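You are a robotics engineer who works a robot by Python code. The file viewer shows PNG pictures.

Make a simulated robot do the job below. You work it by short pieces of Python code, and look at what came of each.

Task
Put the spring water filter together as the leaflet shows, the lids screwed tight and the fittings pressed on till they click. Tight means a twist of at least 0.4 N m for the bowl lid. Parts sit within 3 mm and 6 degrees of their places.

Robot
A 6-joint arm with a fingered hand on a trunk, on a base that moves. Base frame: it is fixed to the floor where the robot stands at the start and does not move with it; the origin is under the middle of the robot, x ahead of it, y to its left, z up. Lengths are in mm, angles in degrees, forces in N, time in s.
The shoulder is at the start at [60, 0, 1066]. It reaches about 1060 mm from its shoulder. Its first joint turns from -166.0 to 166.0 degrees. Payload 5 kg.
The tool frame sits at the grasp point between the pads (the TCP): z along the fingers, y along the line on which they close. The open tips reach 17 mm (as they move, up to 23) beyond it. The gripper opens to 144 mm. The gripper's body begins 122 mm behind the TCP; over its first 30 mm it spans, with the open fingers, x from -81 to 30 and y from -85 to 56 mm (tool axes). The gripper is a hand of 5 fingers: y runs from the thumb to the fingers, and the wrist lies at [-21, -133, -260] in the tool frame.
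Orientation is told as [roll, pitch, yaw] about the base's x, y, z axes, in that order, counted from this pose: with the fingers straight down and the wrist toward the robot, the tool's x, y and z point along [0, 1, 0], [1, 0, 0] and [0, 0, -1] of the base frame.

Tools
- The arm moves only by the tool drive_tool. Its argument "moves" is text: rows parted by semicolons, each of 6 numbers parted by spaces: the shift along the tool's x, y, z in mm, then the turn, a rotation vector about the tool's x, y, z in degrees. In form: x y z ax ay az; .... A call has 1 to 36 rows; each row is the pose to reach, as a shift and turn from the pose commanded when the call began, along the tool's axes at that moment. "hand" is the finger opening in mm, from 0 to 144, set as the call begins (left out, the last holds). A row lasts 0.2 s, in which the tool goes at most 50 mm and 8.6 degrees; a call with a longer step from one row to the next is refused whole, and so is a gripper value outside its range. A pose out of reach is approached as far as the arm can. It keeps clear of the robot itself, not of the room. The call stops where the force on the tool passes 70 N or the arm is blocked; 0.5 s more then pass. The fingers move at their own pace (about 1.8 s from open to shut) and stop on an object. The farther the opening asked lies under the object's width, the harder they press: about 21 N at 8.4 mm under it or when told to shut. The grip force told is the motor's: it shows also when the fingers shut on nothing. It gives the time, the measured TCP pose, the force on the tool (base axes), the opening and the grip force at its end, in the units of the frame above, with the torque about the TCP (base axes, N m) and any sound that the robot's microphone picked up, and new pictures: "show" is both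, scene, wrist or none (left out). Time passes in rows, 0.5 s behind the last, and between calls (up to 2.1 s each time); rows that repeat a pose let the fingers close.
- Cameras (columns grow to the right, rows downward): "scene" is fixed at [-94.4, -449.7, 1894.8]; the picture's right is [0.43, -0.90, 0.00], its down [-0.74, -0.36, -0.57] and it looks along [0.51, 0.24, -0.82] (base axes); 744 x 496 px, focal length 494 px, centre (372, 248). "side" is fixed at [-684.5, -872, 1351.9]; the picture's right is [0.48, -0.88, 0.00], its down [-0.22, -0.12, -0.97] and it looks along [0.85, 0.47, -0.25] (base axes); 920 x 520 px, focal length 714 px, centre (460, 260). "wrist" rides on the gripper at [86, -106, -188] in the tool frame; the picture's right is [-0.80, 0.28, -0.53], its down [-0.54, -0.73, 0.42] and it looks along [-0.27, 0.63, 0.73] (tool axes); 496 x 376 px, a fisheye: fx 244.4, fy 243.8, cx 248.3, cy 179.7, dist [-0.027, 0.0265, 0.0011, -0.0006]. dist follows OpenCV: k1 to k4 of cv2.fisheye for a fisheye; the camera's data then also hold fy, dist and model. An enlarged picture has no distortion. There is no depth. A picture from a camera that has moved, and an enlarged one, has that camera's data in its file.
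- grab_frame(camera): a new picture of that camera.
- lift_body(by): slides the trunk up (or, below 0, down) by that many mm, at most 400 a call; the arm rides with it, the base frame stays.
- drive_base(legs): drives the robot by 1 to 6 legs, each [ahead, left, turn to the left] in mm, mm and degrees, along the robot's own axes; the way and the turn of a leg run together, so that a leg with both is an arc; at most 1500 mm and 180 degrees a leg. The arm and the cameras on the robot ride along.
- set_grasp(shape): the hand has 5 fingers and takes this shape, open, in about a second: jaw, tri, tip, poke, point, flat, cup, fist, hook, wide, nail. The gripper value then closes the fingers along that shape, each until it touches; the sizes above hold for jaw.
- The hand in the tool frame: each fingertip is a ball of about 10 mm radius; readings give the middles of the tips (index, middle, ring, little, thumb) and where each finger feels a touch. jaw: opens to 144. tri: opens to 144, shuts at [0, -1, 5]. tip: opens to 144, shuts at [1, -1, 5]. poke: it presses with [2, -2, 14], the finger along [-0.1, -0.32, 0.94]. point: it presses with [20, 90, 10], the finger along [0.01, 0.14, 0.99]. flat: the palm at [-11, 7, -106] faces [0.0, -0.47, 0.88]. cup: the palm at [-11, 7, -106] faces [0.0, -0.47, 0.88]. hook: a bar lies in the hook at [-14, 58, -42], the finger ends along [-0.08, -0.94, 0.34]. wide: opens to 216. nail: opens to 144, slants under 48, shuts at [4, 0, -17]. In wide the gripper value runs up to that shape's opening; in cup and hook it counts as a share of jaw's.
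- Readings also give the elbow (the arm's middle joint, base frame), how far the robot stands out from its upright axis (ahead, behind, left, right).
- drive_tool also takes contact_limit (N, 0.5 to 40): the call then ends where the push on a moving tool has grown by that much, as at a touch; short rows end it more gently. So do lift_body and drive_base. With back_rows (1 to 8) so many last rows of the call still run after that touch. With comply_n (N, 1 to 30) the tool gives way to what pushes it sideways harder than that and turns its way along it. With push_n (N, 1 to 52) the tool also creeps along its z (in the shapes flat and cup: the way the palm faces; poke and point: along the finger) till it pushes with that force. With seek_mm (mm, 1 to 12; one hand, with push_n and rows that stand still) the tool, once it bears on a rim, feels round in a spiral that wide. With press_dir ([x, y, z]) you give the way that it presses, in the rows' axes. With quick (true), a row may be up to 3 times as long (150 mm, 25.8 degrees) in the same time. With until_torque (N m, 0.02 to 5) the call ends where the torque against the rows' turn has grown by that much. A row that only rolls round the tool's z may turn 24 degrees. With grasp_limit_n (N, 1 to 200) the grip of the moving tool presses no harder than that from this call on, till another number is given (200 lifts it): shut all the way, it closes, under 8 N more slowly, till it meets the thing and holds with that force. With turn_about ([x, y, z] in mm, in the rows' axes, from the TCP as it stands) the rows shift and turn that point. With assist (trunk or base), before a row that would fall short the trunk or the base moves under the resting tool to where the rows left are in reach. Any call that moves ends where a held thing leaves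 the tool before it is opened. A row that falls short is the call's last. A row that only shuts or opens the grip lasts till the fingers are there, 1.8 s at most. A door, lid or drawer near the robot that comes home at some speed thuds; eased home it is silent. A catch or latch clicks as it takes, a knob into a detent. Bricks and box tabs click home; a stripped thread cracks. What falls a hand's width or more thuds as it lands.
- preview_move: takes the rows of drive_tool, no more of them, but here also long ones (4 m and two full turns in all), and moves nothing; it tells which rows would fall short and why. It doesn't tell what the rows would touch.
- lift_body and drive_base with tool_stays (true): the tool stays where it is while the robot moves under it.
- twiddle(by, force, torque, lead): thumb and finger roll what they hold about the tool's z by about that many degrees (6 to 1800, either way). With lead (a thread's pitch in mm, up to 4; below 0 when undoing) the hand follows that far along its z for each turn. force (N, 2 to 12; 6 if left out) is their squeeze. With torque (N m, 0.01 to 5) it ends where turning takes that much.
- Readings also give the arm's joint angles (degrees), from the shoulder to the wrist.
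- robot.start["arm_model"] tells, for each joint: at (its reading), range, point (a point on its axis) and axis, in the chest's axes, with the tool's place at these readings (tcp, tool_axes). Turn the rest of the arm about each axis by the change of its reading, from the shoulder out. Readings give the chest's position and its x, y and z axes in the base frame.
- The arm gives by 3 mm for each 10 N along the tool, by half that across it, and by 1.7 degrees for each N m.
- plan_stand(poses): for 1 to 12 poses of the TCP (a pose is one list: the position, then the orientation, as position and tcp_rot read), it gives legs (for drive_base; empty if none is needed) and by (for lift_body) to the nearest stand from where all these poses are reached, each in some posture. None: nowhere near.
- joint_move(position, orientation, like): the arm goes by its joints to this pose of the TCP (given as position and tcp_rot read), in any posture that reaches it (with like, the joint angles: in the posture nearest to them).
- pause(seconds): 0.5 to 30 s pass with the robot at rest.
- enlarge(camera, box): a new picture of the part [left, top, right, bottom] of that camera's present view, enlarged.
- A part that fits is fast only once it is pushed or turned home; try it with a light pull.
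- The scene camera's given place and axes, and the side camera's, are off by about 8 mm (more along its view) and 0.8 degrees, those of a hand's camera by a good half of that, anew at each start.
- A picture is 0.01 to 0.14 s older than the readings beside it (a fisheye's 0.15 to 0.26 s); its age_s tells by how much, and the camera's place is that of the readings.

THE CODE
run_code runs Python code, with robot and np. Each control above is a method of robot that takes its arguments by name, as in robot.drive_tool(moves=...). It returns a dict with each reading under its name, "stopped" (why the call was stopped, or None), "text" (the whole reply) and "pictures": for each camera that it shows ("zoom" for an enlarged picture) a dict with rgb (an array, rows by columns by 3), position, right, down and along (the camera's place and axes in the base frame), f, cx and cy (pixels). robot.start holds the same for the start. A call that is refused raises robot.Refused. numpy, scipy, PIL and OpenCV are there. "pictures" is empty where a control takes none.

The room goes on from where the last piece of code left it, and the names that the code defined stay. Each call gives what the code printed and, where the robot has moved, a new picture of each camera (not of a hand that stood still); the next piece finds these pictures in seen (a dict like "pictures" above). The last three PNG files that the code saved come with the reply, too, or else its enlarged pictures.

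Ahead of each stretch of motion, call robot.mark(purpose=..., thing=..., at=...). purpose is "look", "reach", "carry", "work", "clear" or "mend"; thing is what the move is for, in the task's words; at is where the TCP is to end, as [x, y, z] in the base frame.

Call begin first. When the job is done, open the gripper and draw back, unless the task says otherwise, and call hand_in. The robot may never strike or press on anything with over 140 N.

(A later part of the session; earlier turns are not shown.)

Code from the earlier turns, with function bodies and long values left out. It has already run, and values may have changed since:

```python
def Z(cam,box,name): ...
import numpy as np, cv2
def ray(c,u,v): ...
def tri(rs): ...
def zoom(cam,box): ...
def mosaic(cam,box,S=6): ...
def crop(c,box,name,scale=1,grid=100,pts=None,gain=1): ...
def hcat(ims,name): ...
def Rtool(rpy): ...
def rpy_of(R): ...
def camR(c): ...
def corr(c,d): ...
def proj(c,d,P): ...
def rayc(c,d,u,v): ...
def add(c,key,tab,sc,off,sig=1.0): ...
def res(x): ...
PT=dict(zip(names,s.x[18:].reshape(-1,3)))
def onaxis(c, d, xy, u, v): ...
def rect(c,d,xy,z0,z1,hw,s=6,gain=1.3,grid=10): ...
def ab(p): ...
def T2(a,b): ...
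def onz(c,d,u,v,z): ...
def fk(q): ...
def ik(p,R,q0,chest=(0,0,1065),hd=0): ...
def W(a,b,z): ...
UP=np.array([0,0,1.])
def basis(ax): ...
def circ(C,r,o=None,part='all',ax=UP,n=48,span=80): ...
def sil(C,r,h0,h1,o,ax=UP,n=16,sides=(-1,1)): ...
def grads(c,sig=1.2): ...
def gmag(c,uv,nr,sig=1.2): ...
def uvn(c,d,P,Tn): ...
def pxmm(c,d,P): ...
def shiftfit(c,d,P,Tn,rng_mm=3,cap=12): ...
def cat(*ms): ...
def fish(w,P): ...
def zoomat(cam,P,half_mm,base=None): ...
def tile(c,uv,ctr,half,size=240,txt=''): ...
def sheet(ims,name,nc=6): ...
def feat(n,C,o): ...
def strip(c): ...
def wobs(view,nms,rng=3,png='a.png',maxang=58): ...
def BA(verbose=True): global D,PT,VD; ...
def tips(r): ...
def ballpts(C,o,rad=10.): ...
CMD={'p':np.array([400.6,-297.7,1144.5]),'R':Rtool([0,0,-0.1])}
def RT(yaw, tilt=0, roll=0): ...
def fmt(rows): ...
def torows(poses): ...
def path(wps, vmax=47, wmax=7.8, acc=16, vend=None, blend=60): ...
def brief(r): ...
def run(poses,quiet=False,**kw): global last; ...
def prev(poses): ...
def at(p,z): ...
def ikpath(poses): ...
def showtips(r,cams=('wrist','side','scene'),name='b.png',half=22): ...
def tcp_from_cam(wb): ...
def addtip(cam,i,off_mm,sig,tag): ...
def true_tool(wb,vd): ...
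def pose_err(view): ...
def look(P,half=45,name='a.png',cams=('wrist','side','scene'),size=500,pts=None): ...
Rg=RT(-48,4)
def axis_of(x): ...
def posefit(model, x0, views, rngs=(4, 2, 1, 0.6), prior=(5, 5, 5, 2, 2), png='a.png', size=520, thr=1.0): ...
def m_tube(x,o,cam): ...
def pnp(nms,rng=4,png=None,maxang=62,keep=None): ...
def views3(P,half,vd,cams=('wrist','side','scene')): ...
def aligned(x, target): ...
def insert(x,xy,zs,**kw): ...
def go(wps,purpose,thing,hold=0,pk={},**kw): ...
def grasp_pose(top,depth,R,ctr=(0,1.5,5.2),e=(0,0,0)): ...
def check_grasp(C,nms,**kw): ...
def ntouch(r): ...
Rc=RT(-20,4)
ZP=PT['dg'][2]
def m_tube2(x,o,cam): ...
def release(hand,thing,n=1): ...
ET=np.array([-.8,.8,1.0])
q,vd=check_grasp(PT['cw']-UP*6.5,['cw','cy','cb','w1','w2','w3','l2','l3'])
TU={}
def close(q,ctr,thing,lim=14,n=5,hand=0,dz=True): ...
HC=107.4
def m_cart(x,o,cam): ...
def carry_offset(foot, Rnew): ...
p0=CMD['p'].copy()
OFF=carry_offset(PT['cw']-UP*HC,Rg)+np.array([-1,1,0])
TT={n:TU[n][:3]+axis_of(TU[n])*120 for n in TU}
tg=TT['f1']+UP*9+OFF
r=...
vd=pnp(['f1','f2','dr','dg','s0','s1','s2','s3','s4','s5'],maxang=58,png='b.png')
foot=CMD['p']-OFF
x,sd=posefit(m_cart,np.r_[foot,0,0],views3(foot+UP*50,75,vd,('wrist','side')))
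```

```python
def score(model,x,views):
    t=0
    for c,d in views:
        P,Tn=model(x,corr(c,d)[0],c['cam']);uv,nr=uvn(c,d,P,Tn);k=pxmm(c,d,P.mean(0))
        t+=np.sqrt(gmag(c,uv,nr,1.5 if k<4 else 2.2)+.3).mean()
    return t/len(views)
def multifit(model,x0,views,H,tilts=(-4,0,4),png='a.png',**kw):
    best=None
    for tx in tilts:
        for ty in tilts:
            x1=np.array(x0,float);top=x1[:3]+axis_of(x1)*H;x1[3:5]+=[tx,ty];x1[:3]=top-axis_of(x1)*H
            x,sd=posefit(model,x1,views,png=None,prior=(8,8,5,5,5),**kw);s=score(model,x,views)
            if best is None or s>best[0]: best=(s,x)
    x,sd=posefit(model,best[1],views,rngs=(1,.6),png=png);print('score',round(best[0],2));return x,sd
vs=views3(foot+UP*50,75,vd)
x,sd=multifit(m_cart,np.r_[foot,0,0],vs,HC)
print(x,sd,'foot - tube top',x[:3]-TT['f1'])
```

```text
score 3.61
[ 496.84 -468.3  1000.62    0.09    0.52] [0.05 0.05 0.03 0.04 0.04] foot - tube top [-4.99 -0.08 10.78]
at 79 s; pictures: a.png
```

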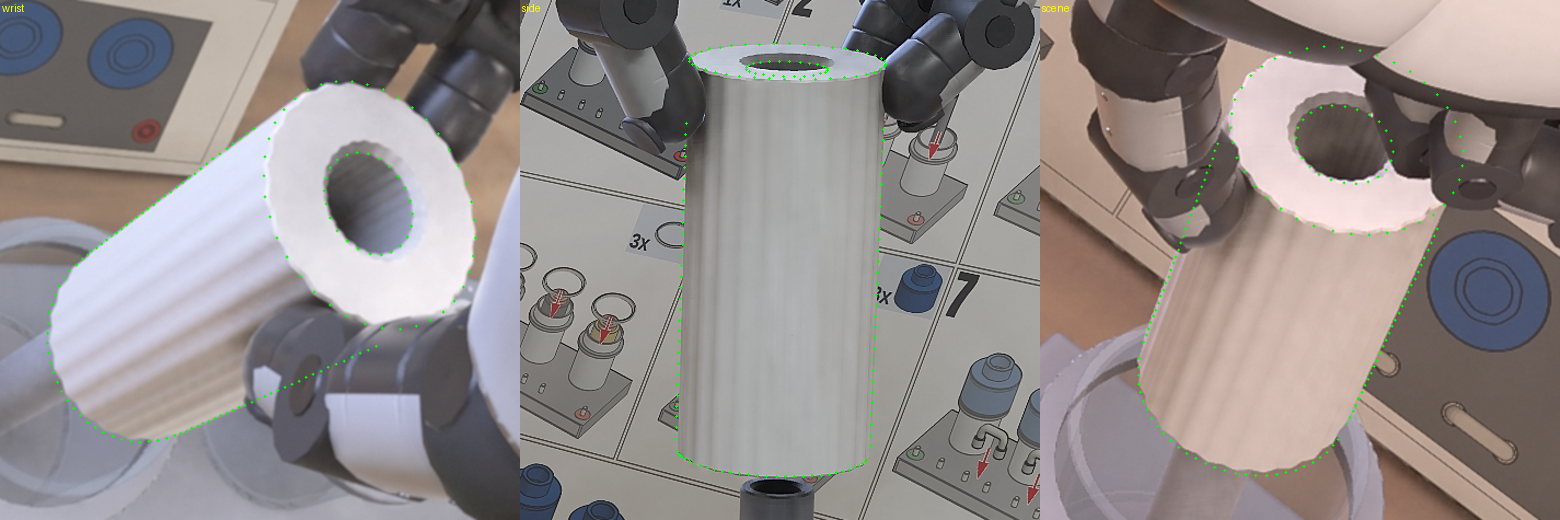

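```python
def put_cart(x,n,thing):
    z0=TT[n][2];robot.mark(purpose='carry',thing=thing,at=aligned(x,at(TT[n],ZP+10))[0].tolist())
    pe,Re=aligned(x,at(TT[n],ZP+10))
    h=x[2]-z0
    r=insert(x,TT[n],[z0+(h+3)/2,z0+2.5,z0-2,z0-7,z0-12],contact_limit=6)
    assert r['stopped'] is None and np.linalg.norm(r['contact_force'])<5
    r=run(path([(pe,Re)],vmax=22,acc=8,vend=4))
    return r
r=put_cart(x,'f1','white cartridge')
look(at(PT['f1'],935),75);
```

```text
t 80.0 stop None pos [503.9, -468.9, 1081.6] rot [0.2, -4.2, -48.3] dcmd [-0.21 -1.18 -1.15] F [-0.2, -0.1, -0.6] T [-0.01, 0.01, 0.0] open 43.2 grip 16.0
    fingertips: [[13.3, 30.0, 5.2], [-13.1, 30.3, 5.0], [-35.9, -5.4, -93.0], [-53.2, -8.2, -99.9], [1.0, -34.0, 4.0]]
    touch: [[10.1, 23.6, 5.5], [-9.6, 23.0, 5.5], -, -, [0.9, -25.7, 5.8]]
    joint angles: [58.8, -2.6, 0.0, 110.5, 4.0, 37.0, -28.9]
    joints allow a turn about the tool's z of: [0.0, -110.0]
foot z now ~ 975.6239248541292 target 977.8460286240409
t 81.7 stop None pos [503.0, -468.3, 985.2] rot [0.2, -4.1, -48.3] dcmd [-1.11 -0.58  0.42] F [0.1, -0.1, 0.2] T [0.05, 0.05, 0.0] open 42.9 grip 16.3
    fingertips: [[12.2, 29.5, 5.1], [-13.1, 30.3, 5.0], [-35.9, -5.4, -93.0], [-53.2, -8.2, -99.9], [0.9, -35.0, 3.9]]
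    touch: [[10.9, 23.3, 4.9], [-10.5, 23.0, 5.0], -, -, [1.5, -26.5, 4.8]]
    joint angles: [58.6, 2.6, 0.0, 119.1, 16.7, 21.7, -34.4]
    joints allow a turn about the tool's z of: [0.0, 0.0]
at 82 s; pictures: scene, wrist, side, a.png
```

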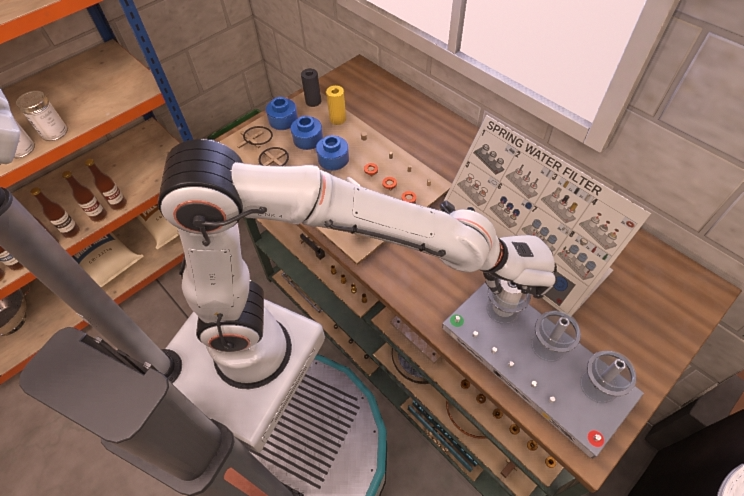

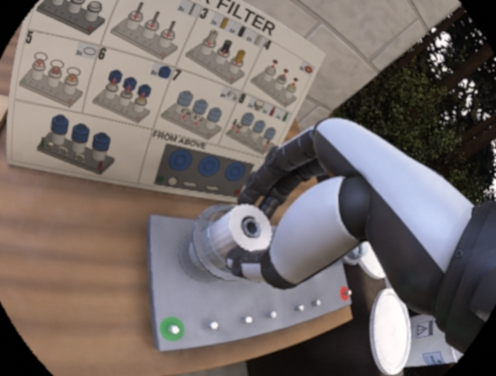

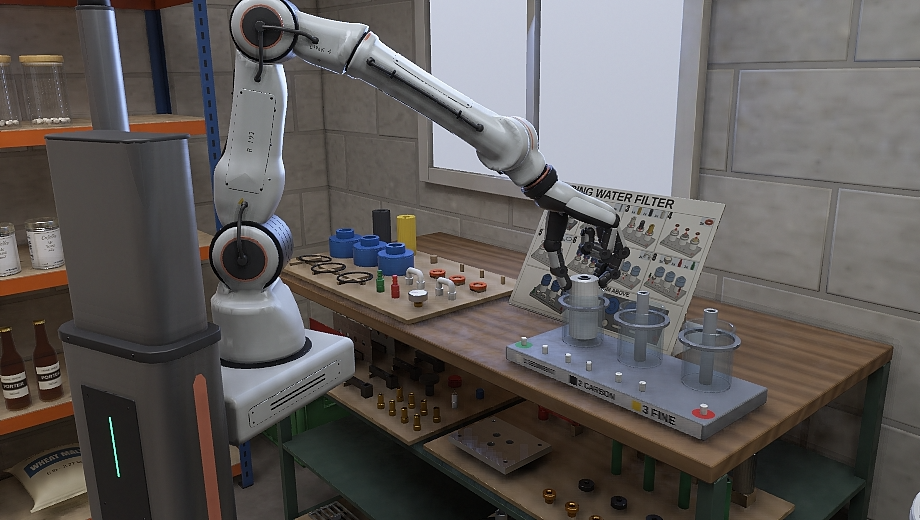

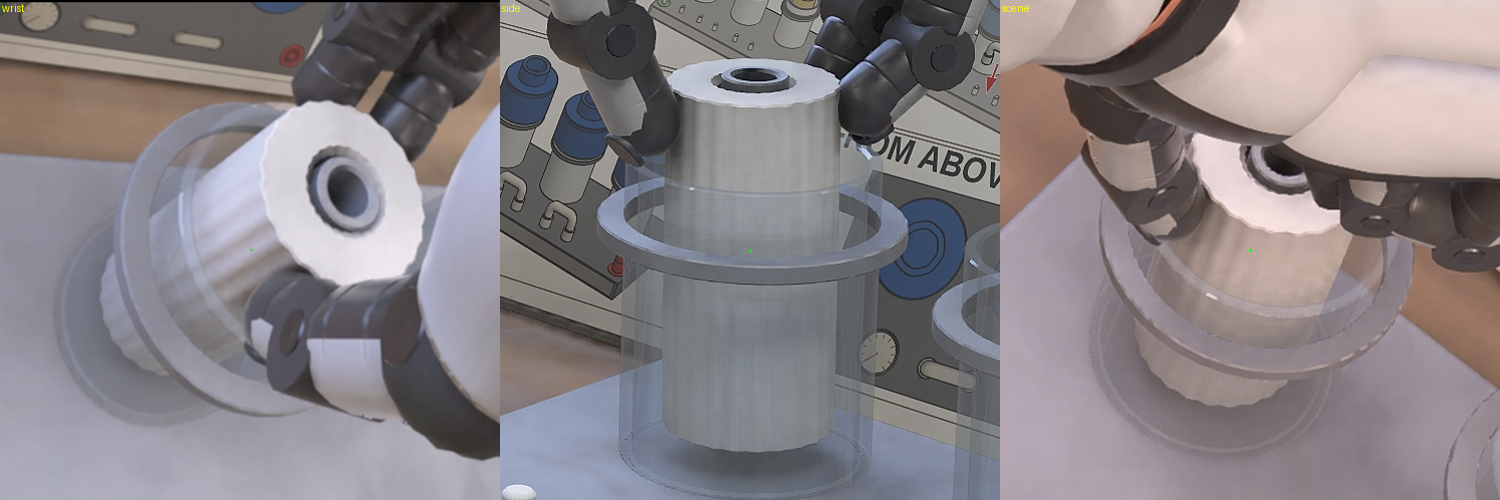

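```python
release(62,'white cartridge')
look(at(PT['f1'],935),75,'b.png');
Ry=RT(-5,4);ET=np.array([-.8,1.,0])
tg=grasp_pose(PT['cy'],6.5,Ry,(0.3,1,5.3),e=ET)
r=go([(CMD['p']+UP*65,None,45),(W(720,160,1055),RT(-25,4),120),(tg+UP*62,Ry,45),(tg,Ry)],'reach','yellow cartridge',hand=70,pk=dict(vend=6))
q,vd=check_grasp(PT['cy']-UP*6.5,['cy','cb','w1','w2','w3','l1','l2','l3'])
look(PT['cy'],60);
```

```text
released t 83.4 open 61.7 touch None F [0.0, -0.4, -0.3]
t 89.0 stop None pos [932.0, 193.2, 962.8] rot [-0.1, -4.1, -5.2] dcmd [-0.88 -0.36  0.5 ] F [-1.3, -0.2, 0.3] T [-0.02, 0.01, 0.0] open 68.6 grip 0.0
    fingertips: [[12.6, 44.3, 6.1], [-11.5, 44.4, 5.1], [-35.1, -10.1, -77.7], [-50.9, -12.3, -87.4], [0.3, -45.9, 3.8]]
    joint angles: [-17.1, 37.2, 0.0, 73.8, -37.0, 38.4, 30.5]
    joints allow a turn about the tool's z of: [60.0, -80.0]
pnp [ 0.42  0.8  -0.37 -0.05 -0.   -0.04] {'cy': 0.6, 'cb': 0.2, 'l1': 0.2, 'l2': 0.9}
true-cmd [-1.51  0.46 -0.04] part in tool [0.9  1.67 5.31]
at 89 s; pictures: scene, wrist, side, b.png, a.png
```

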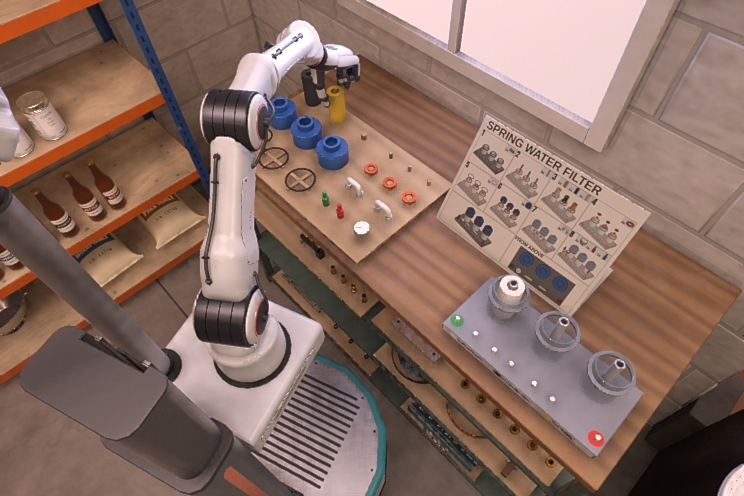

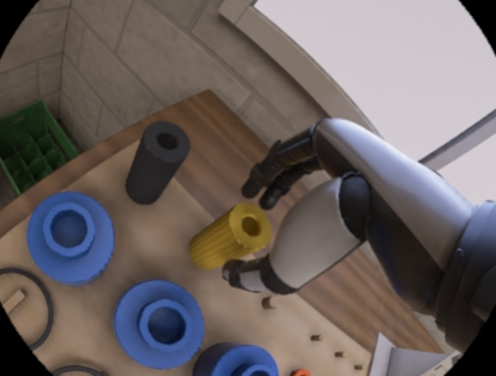

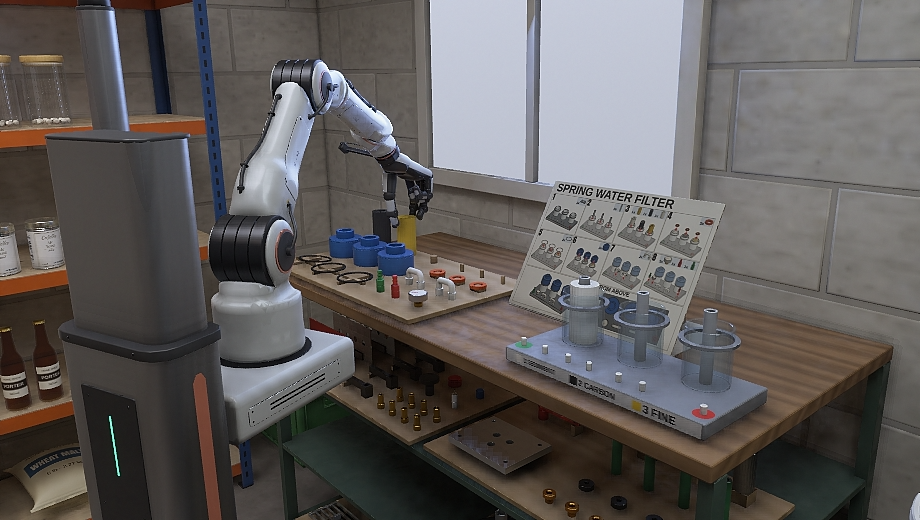

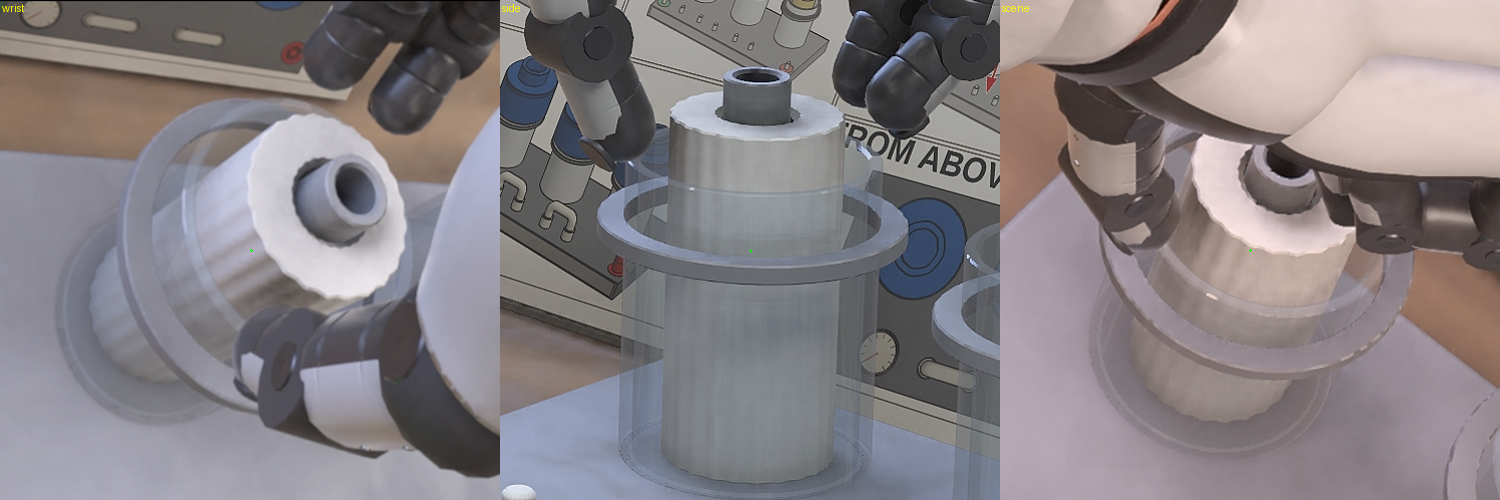

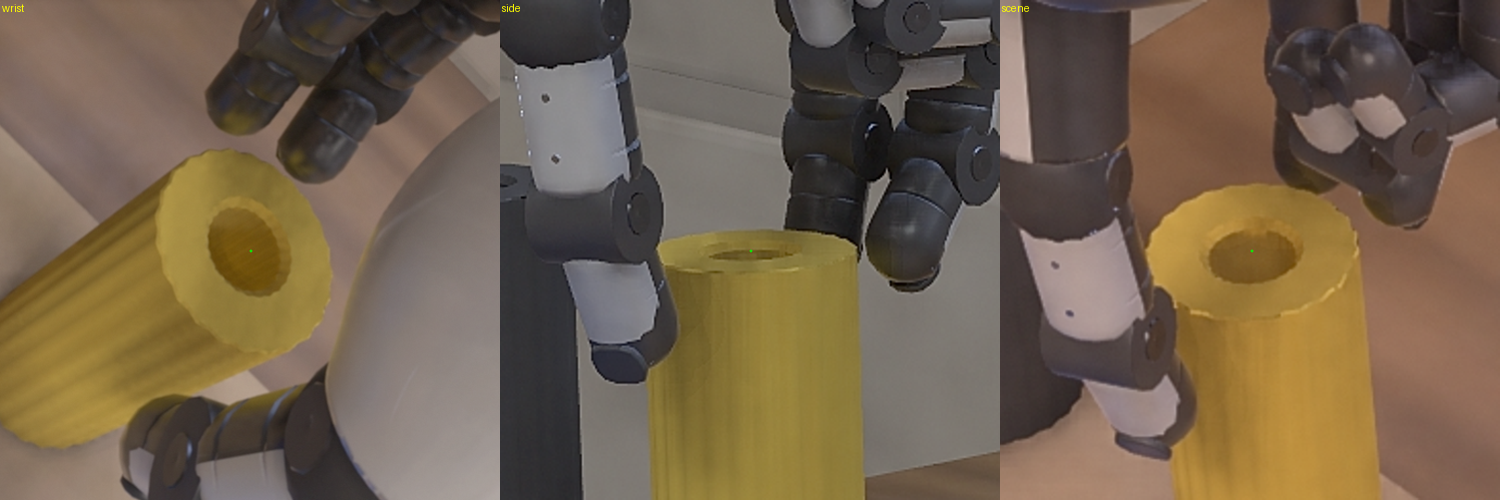

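```python
r=close(q,(0.3,0.6,5.3),'yellow cartridge',lim=16)
assert r['grip_force']>6 and ntouch(r)==3
p0=CMD['p'].copy();OFF=carry_offset(PT['cy']-UP*HC,Rg)+np.array([.5,1,0])
tg=TT['f3']+UP*9+OFF
r=go([(p0+UP*85,None,48),(W(730,200,1122),RT(-22,4),120),(tg+UP*32,Rg,28),(tg,Rg)],'carry','yellow cartridge',pk=dict(vend=6))
vd=pnp(['f1','f2','dr','s2','s3','s4','s5','s6'],maxang=58)
foot=CMD['p']-OFF
x,sd=multifit(m_cart,np.r_[foot,0,0],views3(foot+UP*50,75,vd,('wrist','side')),HC,tilts=(-2.5,0,2.5))
print(x,sd,'foot - tube top',x[:3]-TT['f3'])
```

```text
t 90.5 stop None pos [933.3, 193.7, 961.2] rot [0.0, -3.9, -5.2] dcmd [-0.7  -0.37 -1.17] F [-0.5, 0.4, -0.1] T [-0.01, 0.01, -0.01] open 42.7 grip 15.7
    mean force: [0.2, 0.14, 0.11]
    fingertips: [[13.2, 31.7, 6.3], [-12.7, 30.7, 5.9], [-35.8, -8.9, -82.6], [-52.0, -12.3, -91.1], [0.5, -33.3, 3.7]]
    touch: [[8.8, 25.6, 4.4], [-8.2, 23.9, 5.0], -, -, [-0.5, -24.8, 5.0]]
    joint angles: [-17.2, 37.5, 0.0, 73.4, -37.0, 38.6, 30.4]
    joints allow a turn about the tool's z of: [60.0, -80.0]
t 97.2 stop None pos [414.7, -702.0, 1105.6] rot [-0.2, -3.6, -47.8] dcmd [-0.26 -0.87  0.51] F [0.2, -0.2, -1.0] T [-0.03, 0.02, 0.03] open 42.7 grip 15.7
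    fingertips: [[11.5, 30.6, 6.3], [-13.0, 30.1, 5.1], [-36.1, -7.0, -92.9], [-51.3, -7.6, -99.7], [0.5, -33.3, 3.7]]
    touch: [[9.0, 24.9, 5.0], [-9.5, 25.0, 5.2], -, -, [-0.4, -25.3, 4.2]]
    joint angles: [77.3, 28.1, 0.0, 67.6, 8.9, 58.5, -55.4]
    joints allow a turn about the tool's z of: [100.0, -40.0]
pnp [-0.53  0.65  2.27  0.06  0.11  0.06] {'f1': 1.4, 'f2': 0.7, 'dr': 0.7, 's2': 1.2, 's3': 1.2, 's4': 2.1, 's5': 1.5, 's6': 0.4}
score 3.66
[ 415.02 -702.5  1000.24   -0.58    0.21] [0.06 0.05 0.03 0.04 0.04] foot - tube top [ 0.49 -1.22 10.33]
at 97 s; pictures: scene, wrist, side, a.png
```

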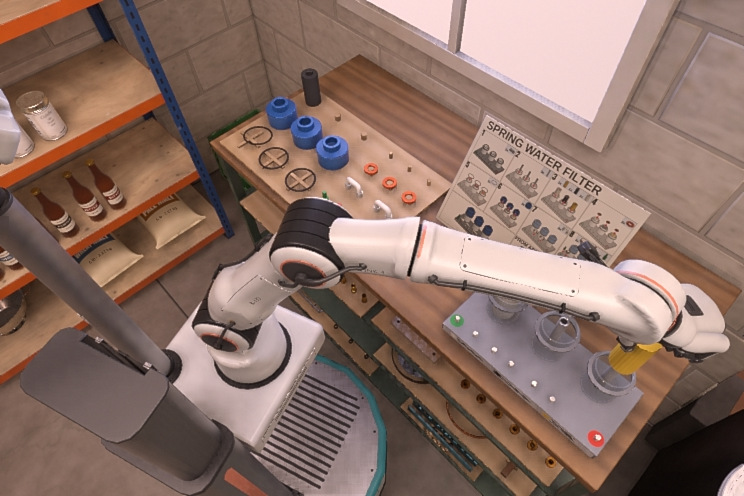

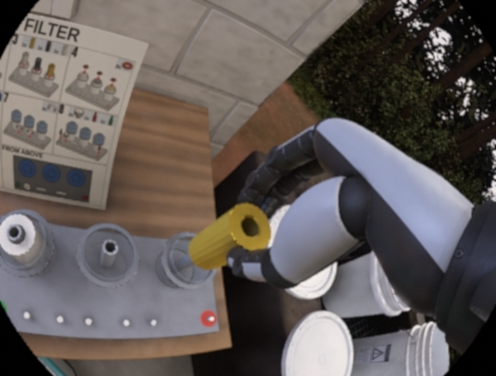

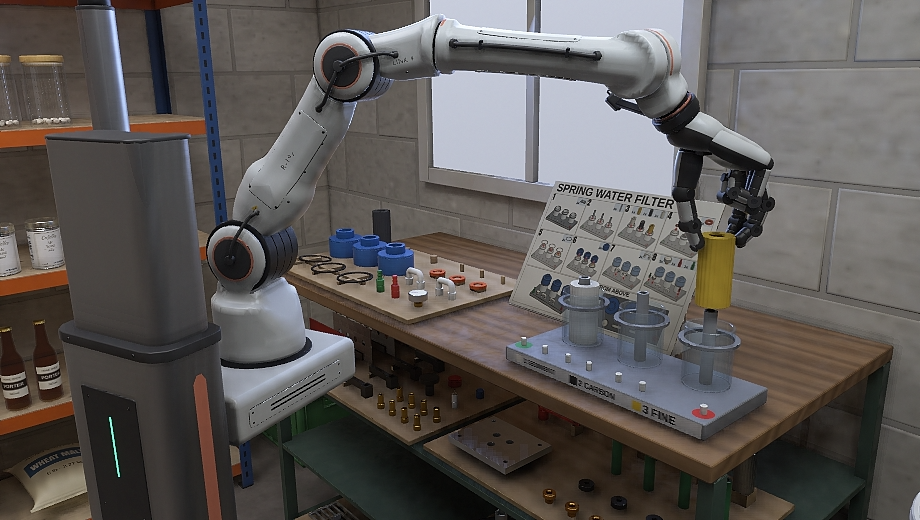

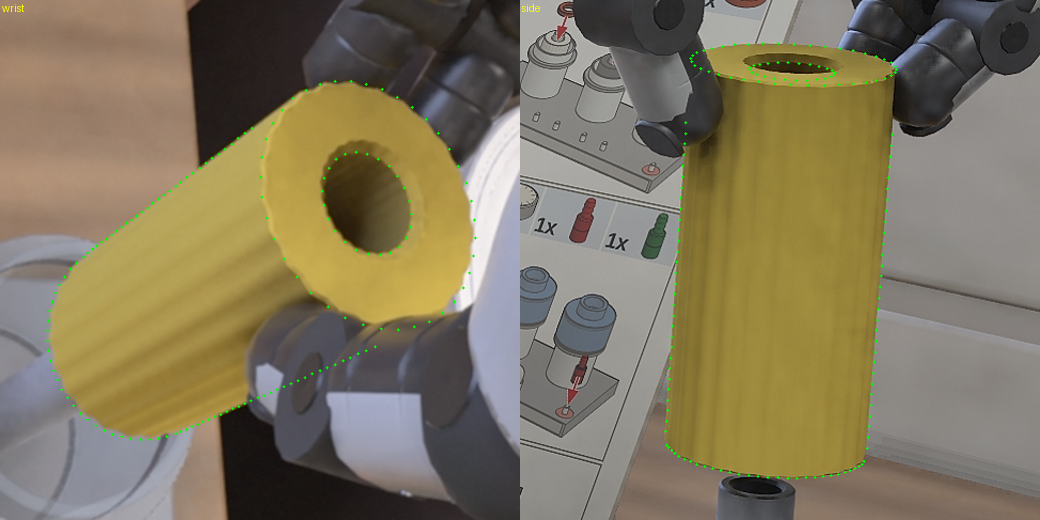

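```python
r=put_cart(x,'f3','yellow cartridge')
assert np.linalg.norm(r['contact_force'])<6
release(62,'yellow cartridge')
look(at(PT['f3'],935),75,'b.png');
Rb=RT(15,4)
tg=grasp_pose(PT['cb'],6.5,Rb,(0.3,.6,5.3),e=np.array([-1.3,.5,0]))
wpsb=[(CMD['p']+UP*65,None,45),(W(720,300,1050),RT(-10,4),120),(tg+UP*42,Rb,28),(tg,Rb)]
ps=path(wpsb,vend=6);prev(ps);ikpath(ps)
```

```text
t 98.7 stop None pos [414.9, -702.2, 1083.6] rot [0.4, -3.7, -47.8] dcmd [ 0.83 -1.24  0.83] F [0.2, 0.9, -0.8] T [0.0, 0.01, -0.01] open 40.8 grip 15.6
    fingertips: [[13.7, 30.8, 5.5], [-13.0, 30.1, 5.1], [-35.2, -5.7, -92.7], [-52.0, -8.4, -101.3], [0.5, -33.3, 3.7]]
    touch: [[9.1, 24.4, 5.2], [-9.1, 23.5, 5.2], -, -, [0.1, -24.9, 5.2]]
    joint angles: [77.5, 28.2, 0.0, 70.6, 11.6, 55.5, -56.5]
    joints allow a turn about the tool's z of: [110.0, -40.0]
foot z now ~ 978.240618984832 target 977.9066671399075
t 100.6 stop None pos [413.2, -701.6, 984.9] rot [0.3, -3.5, -47.9] dcmd [-0.87 -0.64  0.16] F [-0.5, 0.0, -0.1] T [0.04, 0.01, -0.04] open 41.2 grip 15.9
    fingertips: [[13.6, 29.8, 6.4], [-13.0, 30.1, 5.1], [-35.2, -5.7, -92.7], [-52.0, -8.4, -101.3], [0.5, -33.3, 3.7]]
    touch: [[9.2, 24.2, 5.5], [-9.3, 25.1, 4.9], -, -, [0.1, -25.4, 4.8]]
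    joint angles: [77.6, 31.1, 0.0, 80.1, 22.1, 42.8, -62.1]
    joints allow a turn about the tool's z of: [20.0, -60.0]
released t 102.3 open 61.7 touch None F [-0.4, 0.7, -0.4]
30 rows: every row is in reach
fingertips at the last pose, as now bent (base frame): [[1012.0, 328.0, 959.0], [1018.0, 304.0, 959.0], [969.0, 268.0, 1042.0], [972.0, 251.0, 1049.0], [934.0, 295.0, 955.0]]
q min [-20.7   -7.9   45.28 -27.6   30.78 -61.06   0.  ] max [ 77.68  52.84 120.37  20.9   48.96  18.5    0.  ] step [ 5.98  8.03 12.33  5.55  4.71  8.01  0.  ]
at 102 s; pictures: scene, wrist, side, b.png
```

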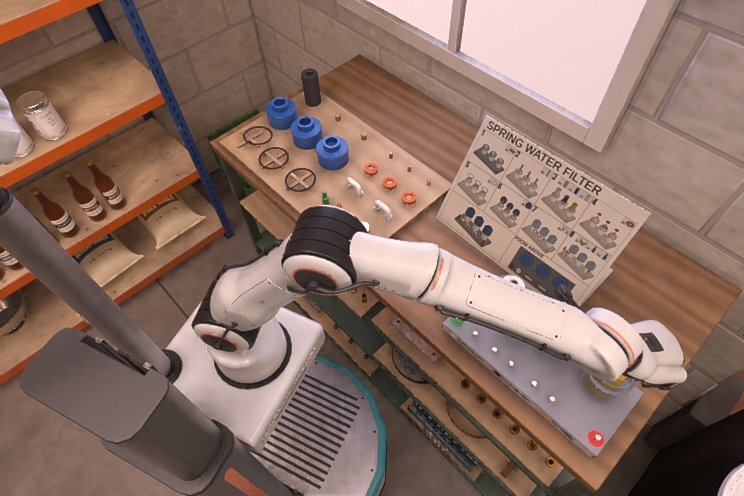

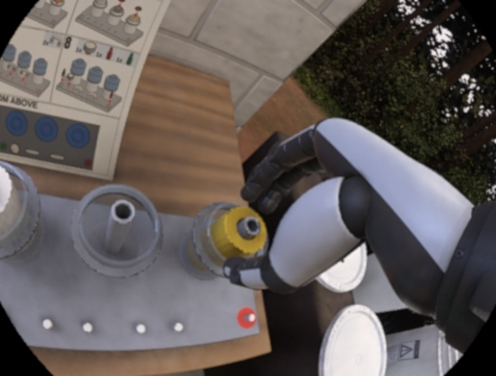

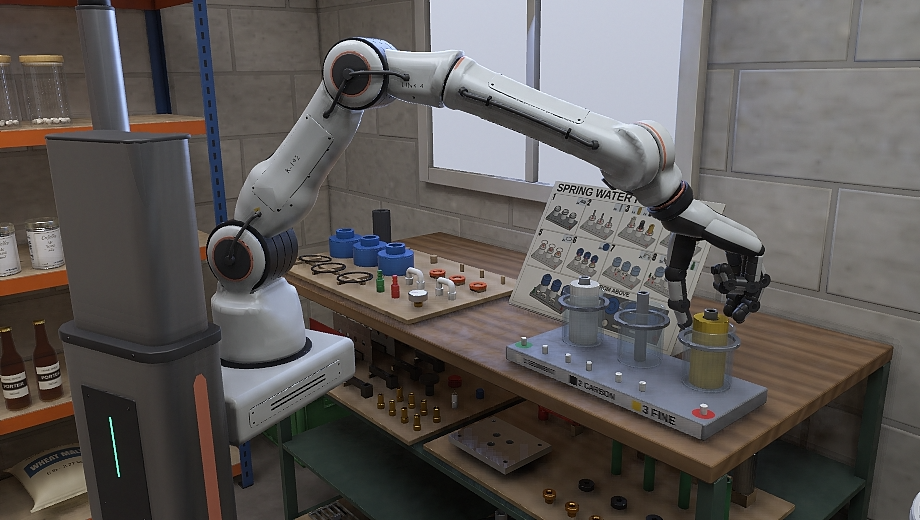

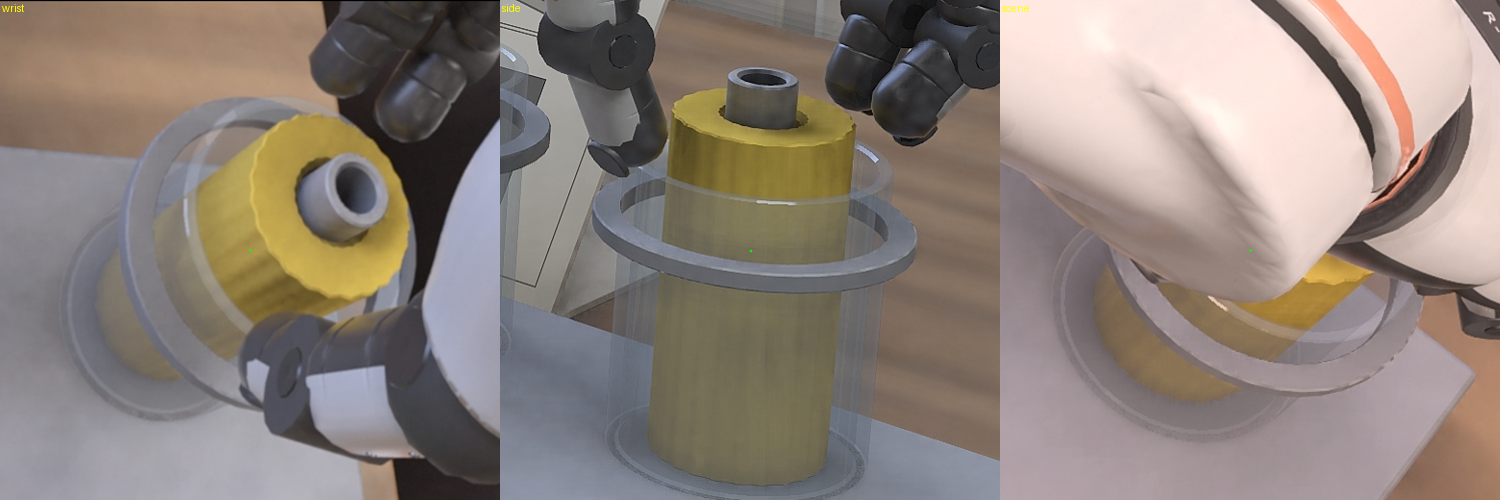

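```python
r=go([(CMD['p']+UP*65,None,45),(W(720,300,1050),RT(-10,4),120),(tg+UP*52,Rb,34),(tg,Rb)],'reach','black cartridge',hand=70,pk=dict(vend=6))
q,vd=check_grasp(PT['cb']-UP*6.5,['cb','l1','l2','l3','o2'],png='b.png')
look(PT['cb'],60);
```

```text
t 109.5 stop None pos [976.4, 305.0, 960.5] rot [0.1, -3.8, 14.9] dcmd [ 0.57 -0.69 -1.8 ] F [0.6, 0.3, -0.2] T [0.02, 0.0, -0.03] open 68.5 grip 0.0
    fingertips: [[11.9, 44.9, 6.0], [-12.9, 45.5, 6.4], [-35.1, -9.9, -79.2], [-52.2, -11.6, -88.3], [0.2, -45.9, 4.7]]
    joint angles: [-20.5, 52.3, 0.0, 48.3, -17.5, 45.0, -2.9]
    joints allow a turn about the tool's z of: [40.0, -30.0]
pnp [-1.2   0.69 -0.86 -0.03 -0.09 -0.03] {'cb': 0.5, 'l1': 0.6}
true-cmd [-1.77 -0.03 -1.69] part in tool [0.68 1.32 3.65]
at 110 s; pictures: scene, wrist, side, b.png, a.png
```

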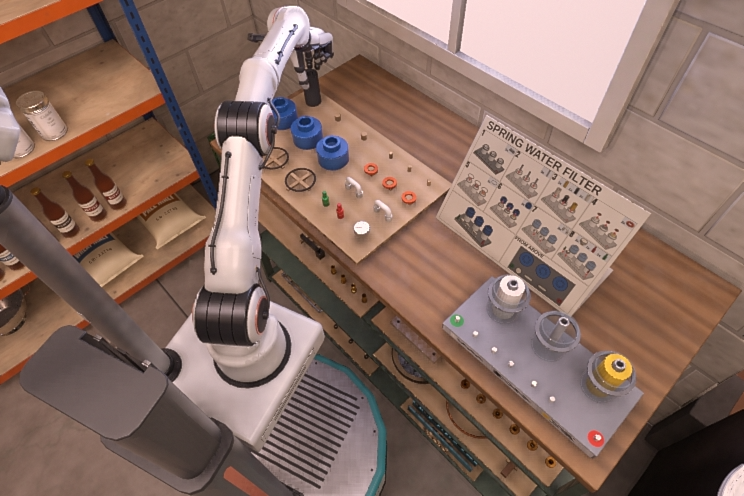

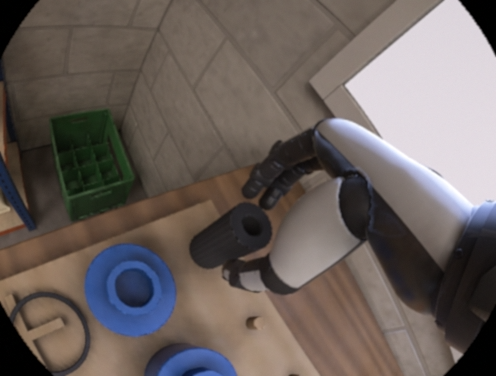

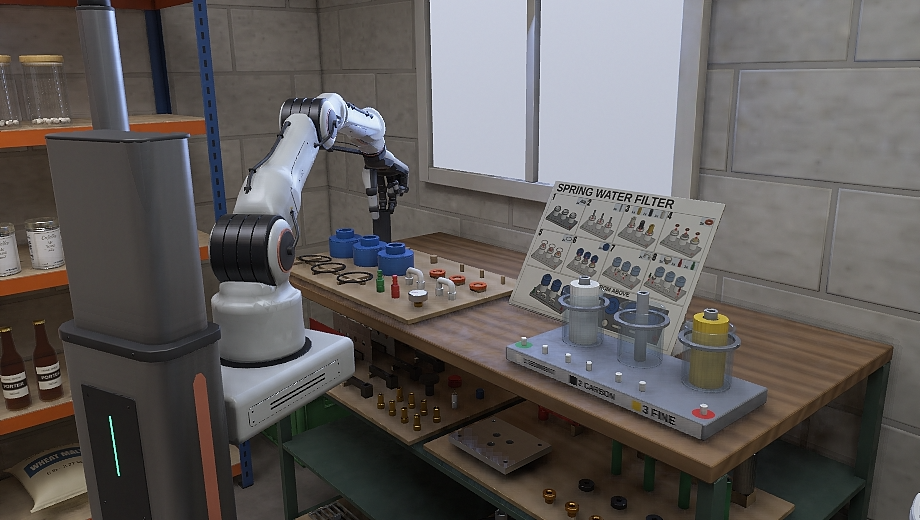

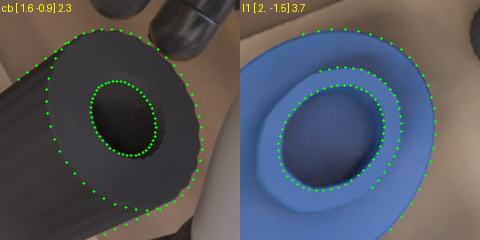

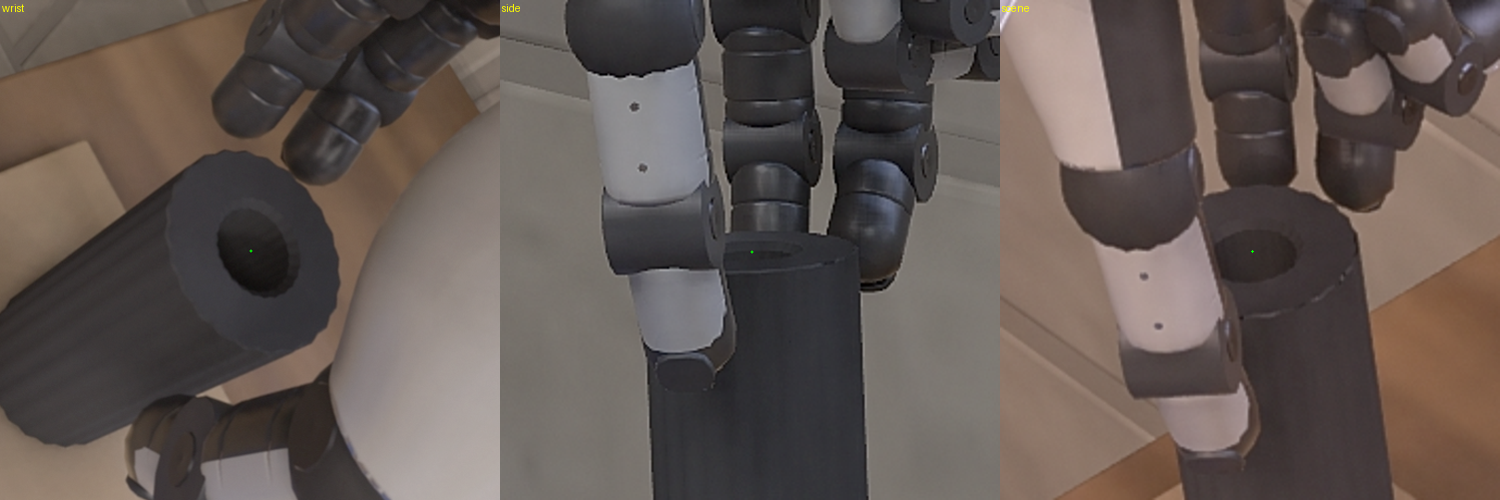

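```python
r=close(q,(0.3,0.6,5.0),'black cartridge',lim=16)
assert r['grip_force']>6 and ntouch(r)==3
p0=CMD['p'].copy();OFF=carry_offset(PT['cb']-UP*HC,Rg)+np.array([.5,1,0])
tg=TT['f2']+UP*9+OFF
wps=[(p0+UP*62,None,28),(W(760,400,1100),RT(-5,4),100),(W(700,100,1125),RT(-25,4),120),(tg+UP*32,Rg,28),(tg,Rg)]
ikpath(path(wps))
r=go(wps,'carry','black cartridge',pk=dict(vend=6))
vd=pnp(['f1','dg','dr','s0','s1','s2','s3','s4','s5'],maxang=58)
foot=CMD['p']-OFF
x,sd=multifit(m_cart,np.r_[foot,0,0],views3(foot+UP*50,75,vd,('wrist','side')),HC,tilts=(-2.5,0,2.5))
print(x,sd,'foot - tube top',x[:3]-TT['f2'])
```

```text
t 111.0 stop None pos [976.9, 306.0, 962.1] rot [0.1, -3.7, 14.9] dcmd [ 0.57 -0.22 -1.59] F [-0.5, -0.4, 0.8] T [0.01, 0.0, -0.01] open 43.5 grip 16.0
    mean force: [0.45, 0.33, 0.35]
    fingertips: [[11.6, 30.7, 5.4], [-12.6, 31.0, 4.6], [-35.1, -10.1, -81.0], [-51.1, -11.5, -91.1], [0.1, -33.9, 3.9]]
    touch: [[11.5, 24.1, 5.5], [-10.5, 22.6, 5.1], -, -, [0.9, -26.1, 5.0]]
    joint angles: [-20.5, 52.5, 0.0, 47.8, -17.7, 45.4, -3.0]
    joints allow a turn about the tool's z of: [40.0, -30.0]
q min [-20.48 -11.06  44.17 -28.36  43.68 -46.56   0.  ] max [ 70.12  51.98 112.34   9.62  51.52  13.82   0.  ] step [ 6.04  8.16 11.49  4.03  4.1   6.26  0.  ]
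t 117.5 stop None pos [460.1, -585.9, 1105.7] rot [0.1, -3.9, -48.0] dcmd [ 1.04 -0.66 -0.7 ] F [-0.7, -0.9, -0.7] T [-0.01, 0.01, -0.01] open 42.7 grip 15.9
    fingertips: [[11.6, 30.7, 5.4], [-10.9, 29.9, 4.9], [-35.3, -5.8, -92.7], [-52.1, -8.0, -99.9], [1.2, -34.0, 4.5]]
    touch: [[11.5, 22.6, 5.3], [-10.2, 22.5, 4.5], -, -, [2.1, -24.7, 4.5]]
    joint angles: [69.8, 10.7, 0.0, 91.5, 9.3, 47.7, -46.0]
    joints allow a turn about the tool's z of: [130.0, -90.0]
pnp [ 0.85  0.43  0.65  0.01  0.07 -0.07] {'f1': 1.6, 'dg': 1.3, 'dr': 0.6, 's0': 2.4, 's1': 0.8, 's2': 1.2, 's3': 1.4, 's4': 0.1, 's5': 0.4}
score 3.97
[ 461.24 -586.43 1000.47   -0.94   -0.8 ] [0.05 0.05 0.03 0.04 0.04] foot - tube top [ 2.66 -1.27 10.62]
at 118 s; pictures: scene, wrist, side, a.png
```

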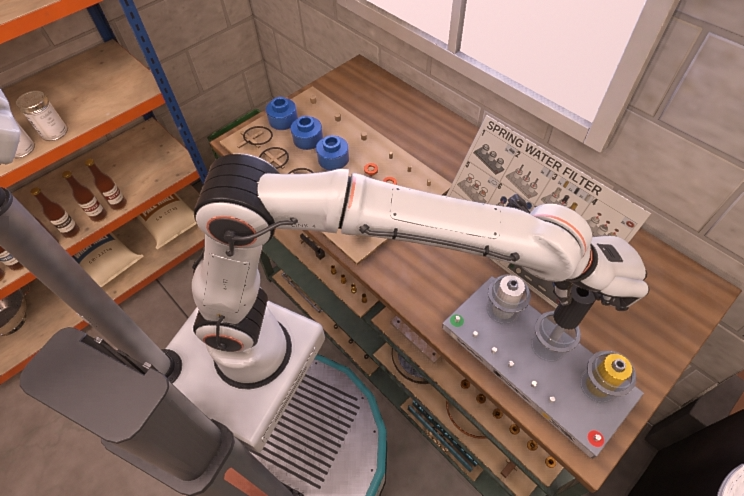

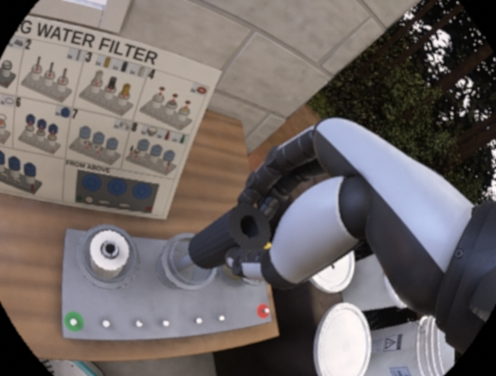

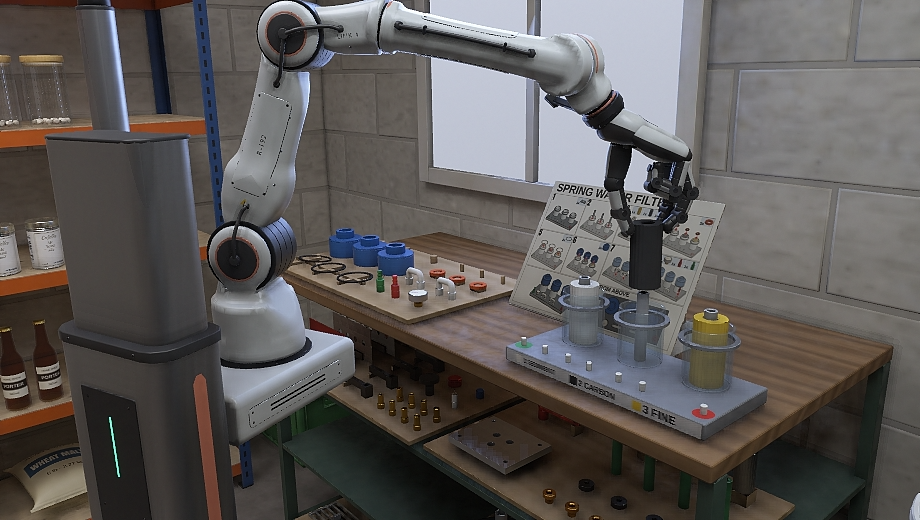

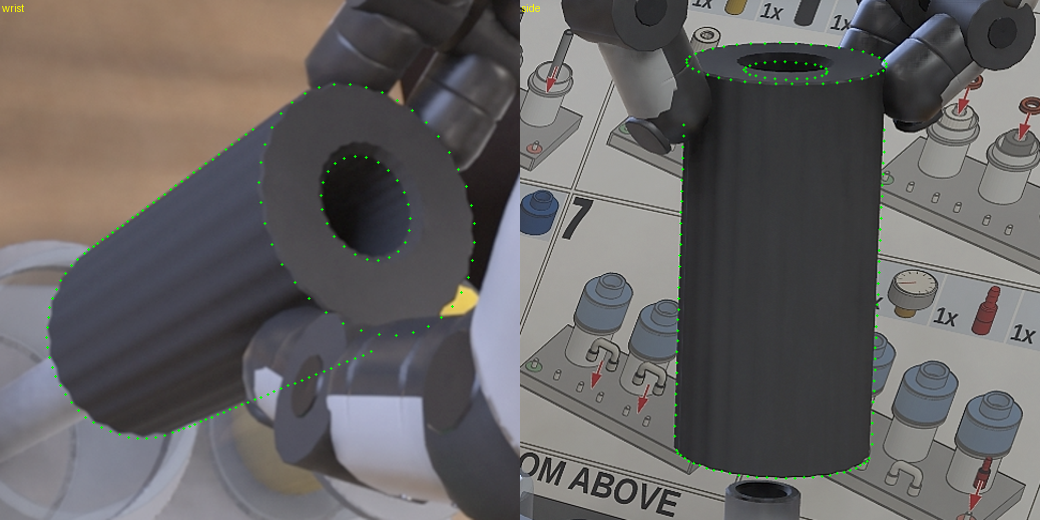

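```python
r=put_cart(x,'f2','black cartridge')
assert np.linalg.norm(r['contact_force'])<6
release(62,'black cartridge')
look(at(PT['f2'],935),75,'b.png');
ZT=PT['t1'][2]-120;print('tray',ZT,'washer top',PT['w1'][2]-ZT,'oring',PT['o2'][2]-ZT,'lid',PT['l1'][2]-ZT,'gauge',PT['ga'][2]-ZT,'barb',PT['re'][2]-ZT,'flange',PT['f1'][2]-ZP)
for yaw in(-48,-35,-20,0):
    Rw=RT(yaw,1);tg=at(PT['w3'],ZT+19)
    ps=path([(CMD['p']+UP*60,None,45),(W(680,-100,1035),None,120),(tg+UP*90,Rw,60),(tg,Rw)],vend=6);ikpath(ps)
```

```text
t 118.9 stop None pos [457.7, -584.9, 1082.4] rot [0.0, -2.5, -48.1] dcmd [-0.19  0.81 -1.41] F [0.6, 0.0, -1.4] T [-0.02, 0.03, 0.0] open 42.7 grip 15.6
    fingertips: [[11.6, 30.7, 5.4], [-10.9, 29.9, 4.9], [-35.3, -5.8, -92.7], [-52.1, -8.0, -99.9], [1.2, -34.0, 4.5]]
    touch: [[11.2, 24.2, 4.9], [-9.7, 23.4, 4.9], -, -, [1.9, -24.4, 4.2]]
    joint angles: [69.6, 11.9, 0.0, 92.9, 9.6, 46.0, -45.9]
    joints allow a turn about the tool's z of: [130.0, -90.0]
foot z now ~ 977.1726773347575 target 977.856291457148
t 120.5 stop None pos [458.5, -587.0, 986.1] rot [-0.1, -2.5, -48.1] dcmd [ 0.61 -1.29  0.26] F [0.1, -0.1, -2.0] T [0.0, 0.02, -0.01] open 41.5 grip 15.6
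    fingertips: [[11.8, 29.7, 5.9], [-10.9, 29.9, 4.9], [-35.3, -5.8, -92.7], [-52.1, -8.0, -99.9], [-1.0, -33.3, 4.3]]
    touch: [[11.4, 24.4, 5.4], [-10.4, 23.0, 5.7], -, -, [0.2, -26.4, 4.8]]
    joint angles: [69.6, 16.2, 0.0, 101.2, 21.5, 32.6, -52.2]
    joints allow a turn about the tool's z of: [0.0, -100.0]
released t 122.2 open 61.4 touch None F [-0.1, 0.0, -0.5]
tray 856.2814671412979 washer top 15.602651033369966 oring 11.286274799141324 lid 69.28400153958682 gauge 29.72777940957917 barb 49.95221860278809 flange 75.66050815410574
q min [  5.26  -4.06  99.3  -68.88  30.38 -51.32   0.  ] max [ 69.57  16.16 120.41  20.36  39.71  84.59   0.  ] step [ 6.41  4.58  4.99  9.05  3.23 12.9   0.  ]
q min [  8.91  -4.14  99.3  -65.63  21.   -51.32   0.  ] max [ 69.57  15.52 121.33  20.36  37.68  74.87   0.  ] step [ 5.98  4.27  4.99  8.16  3.82 11.57  0.  ]
q min [ 13.64  -4.17  99.3  -34.45   8.46 -51.32   0.  ] max [ 69.57  15.52 122.19  20.36  37.68  35.02   0.  ] step [ 5.72  4.2   4.99  7.15  5.59 10.99  0.  ]
q min [ 19.7   -4.24  99.33 -14.81  16.85 -74.69   0.  ] max [ 69.57  15.53 120.81  51.34  37.8    3.03   0.  ] step [ 5.47  4.5   4.87 11.    3.88 12.38  0.  ]
at 122 s; pictures: scene, wrist, side, b.png
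```

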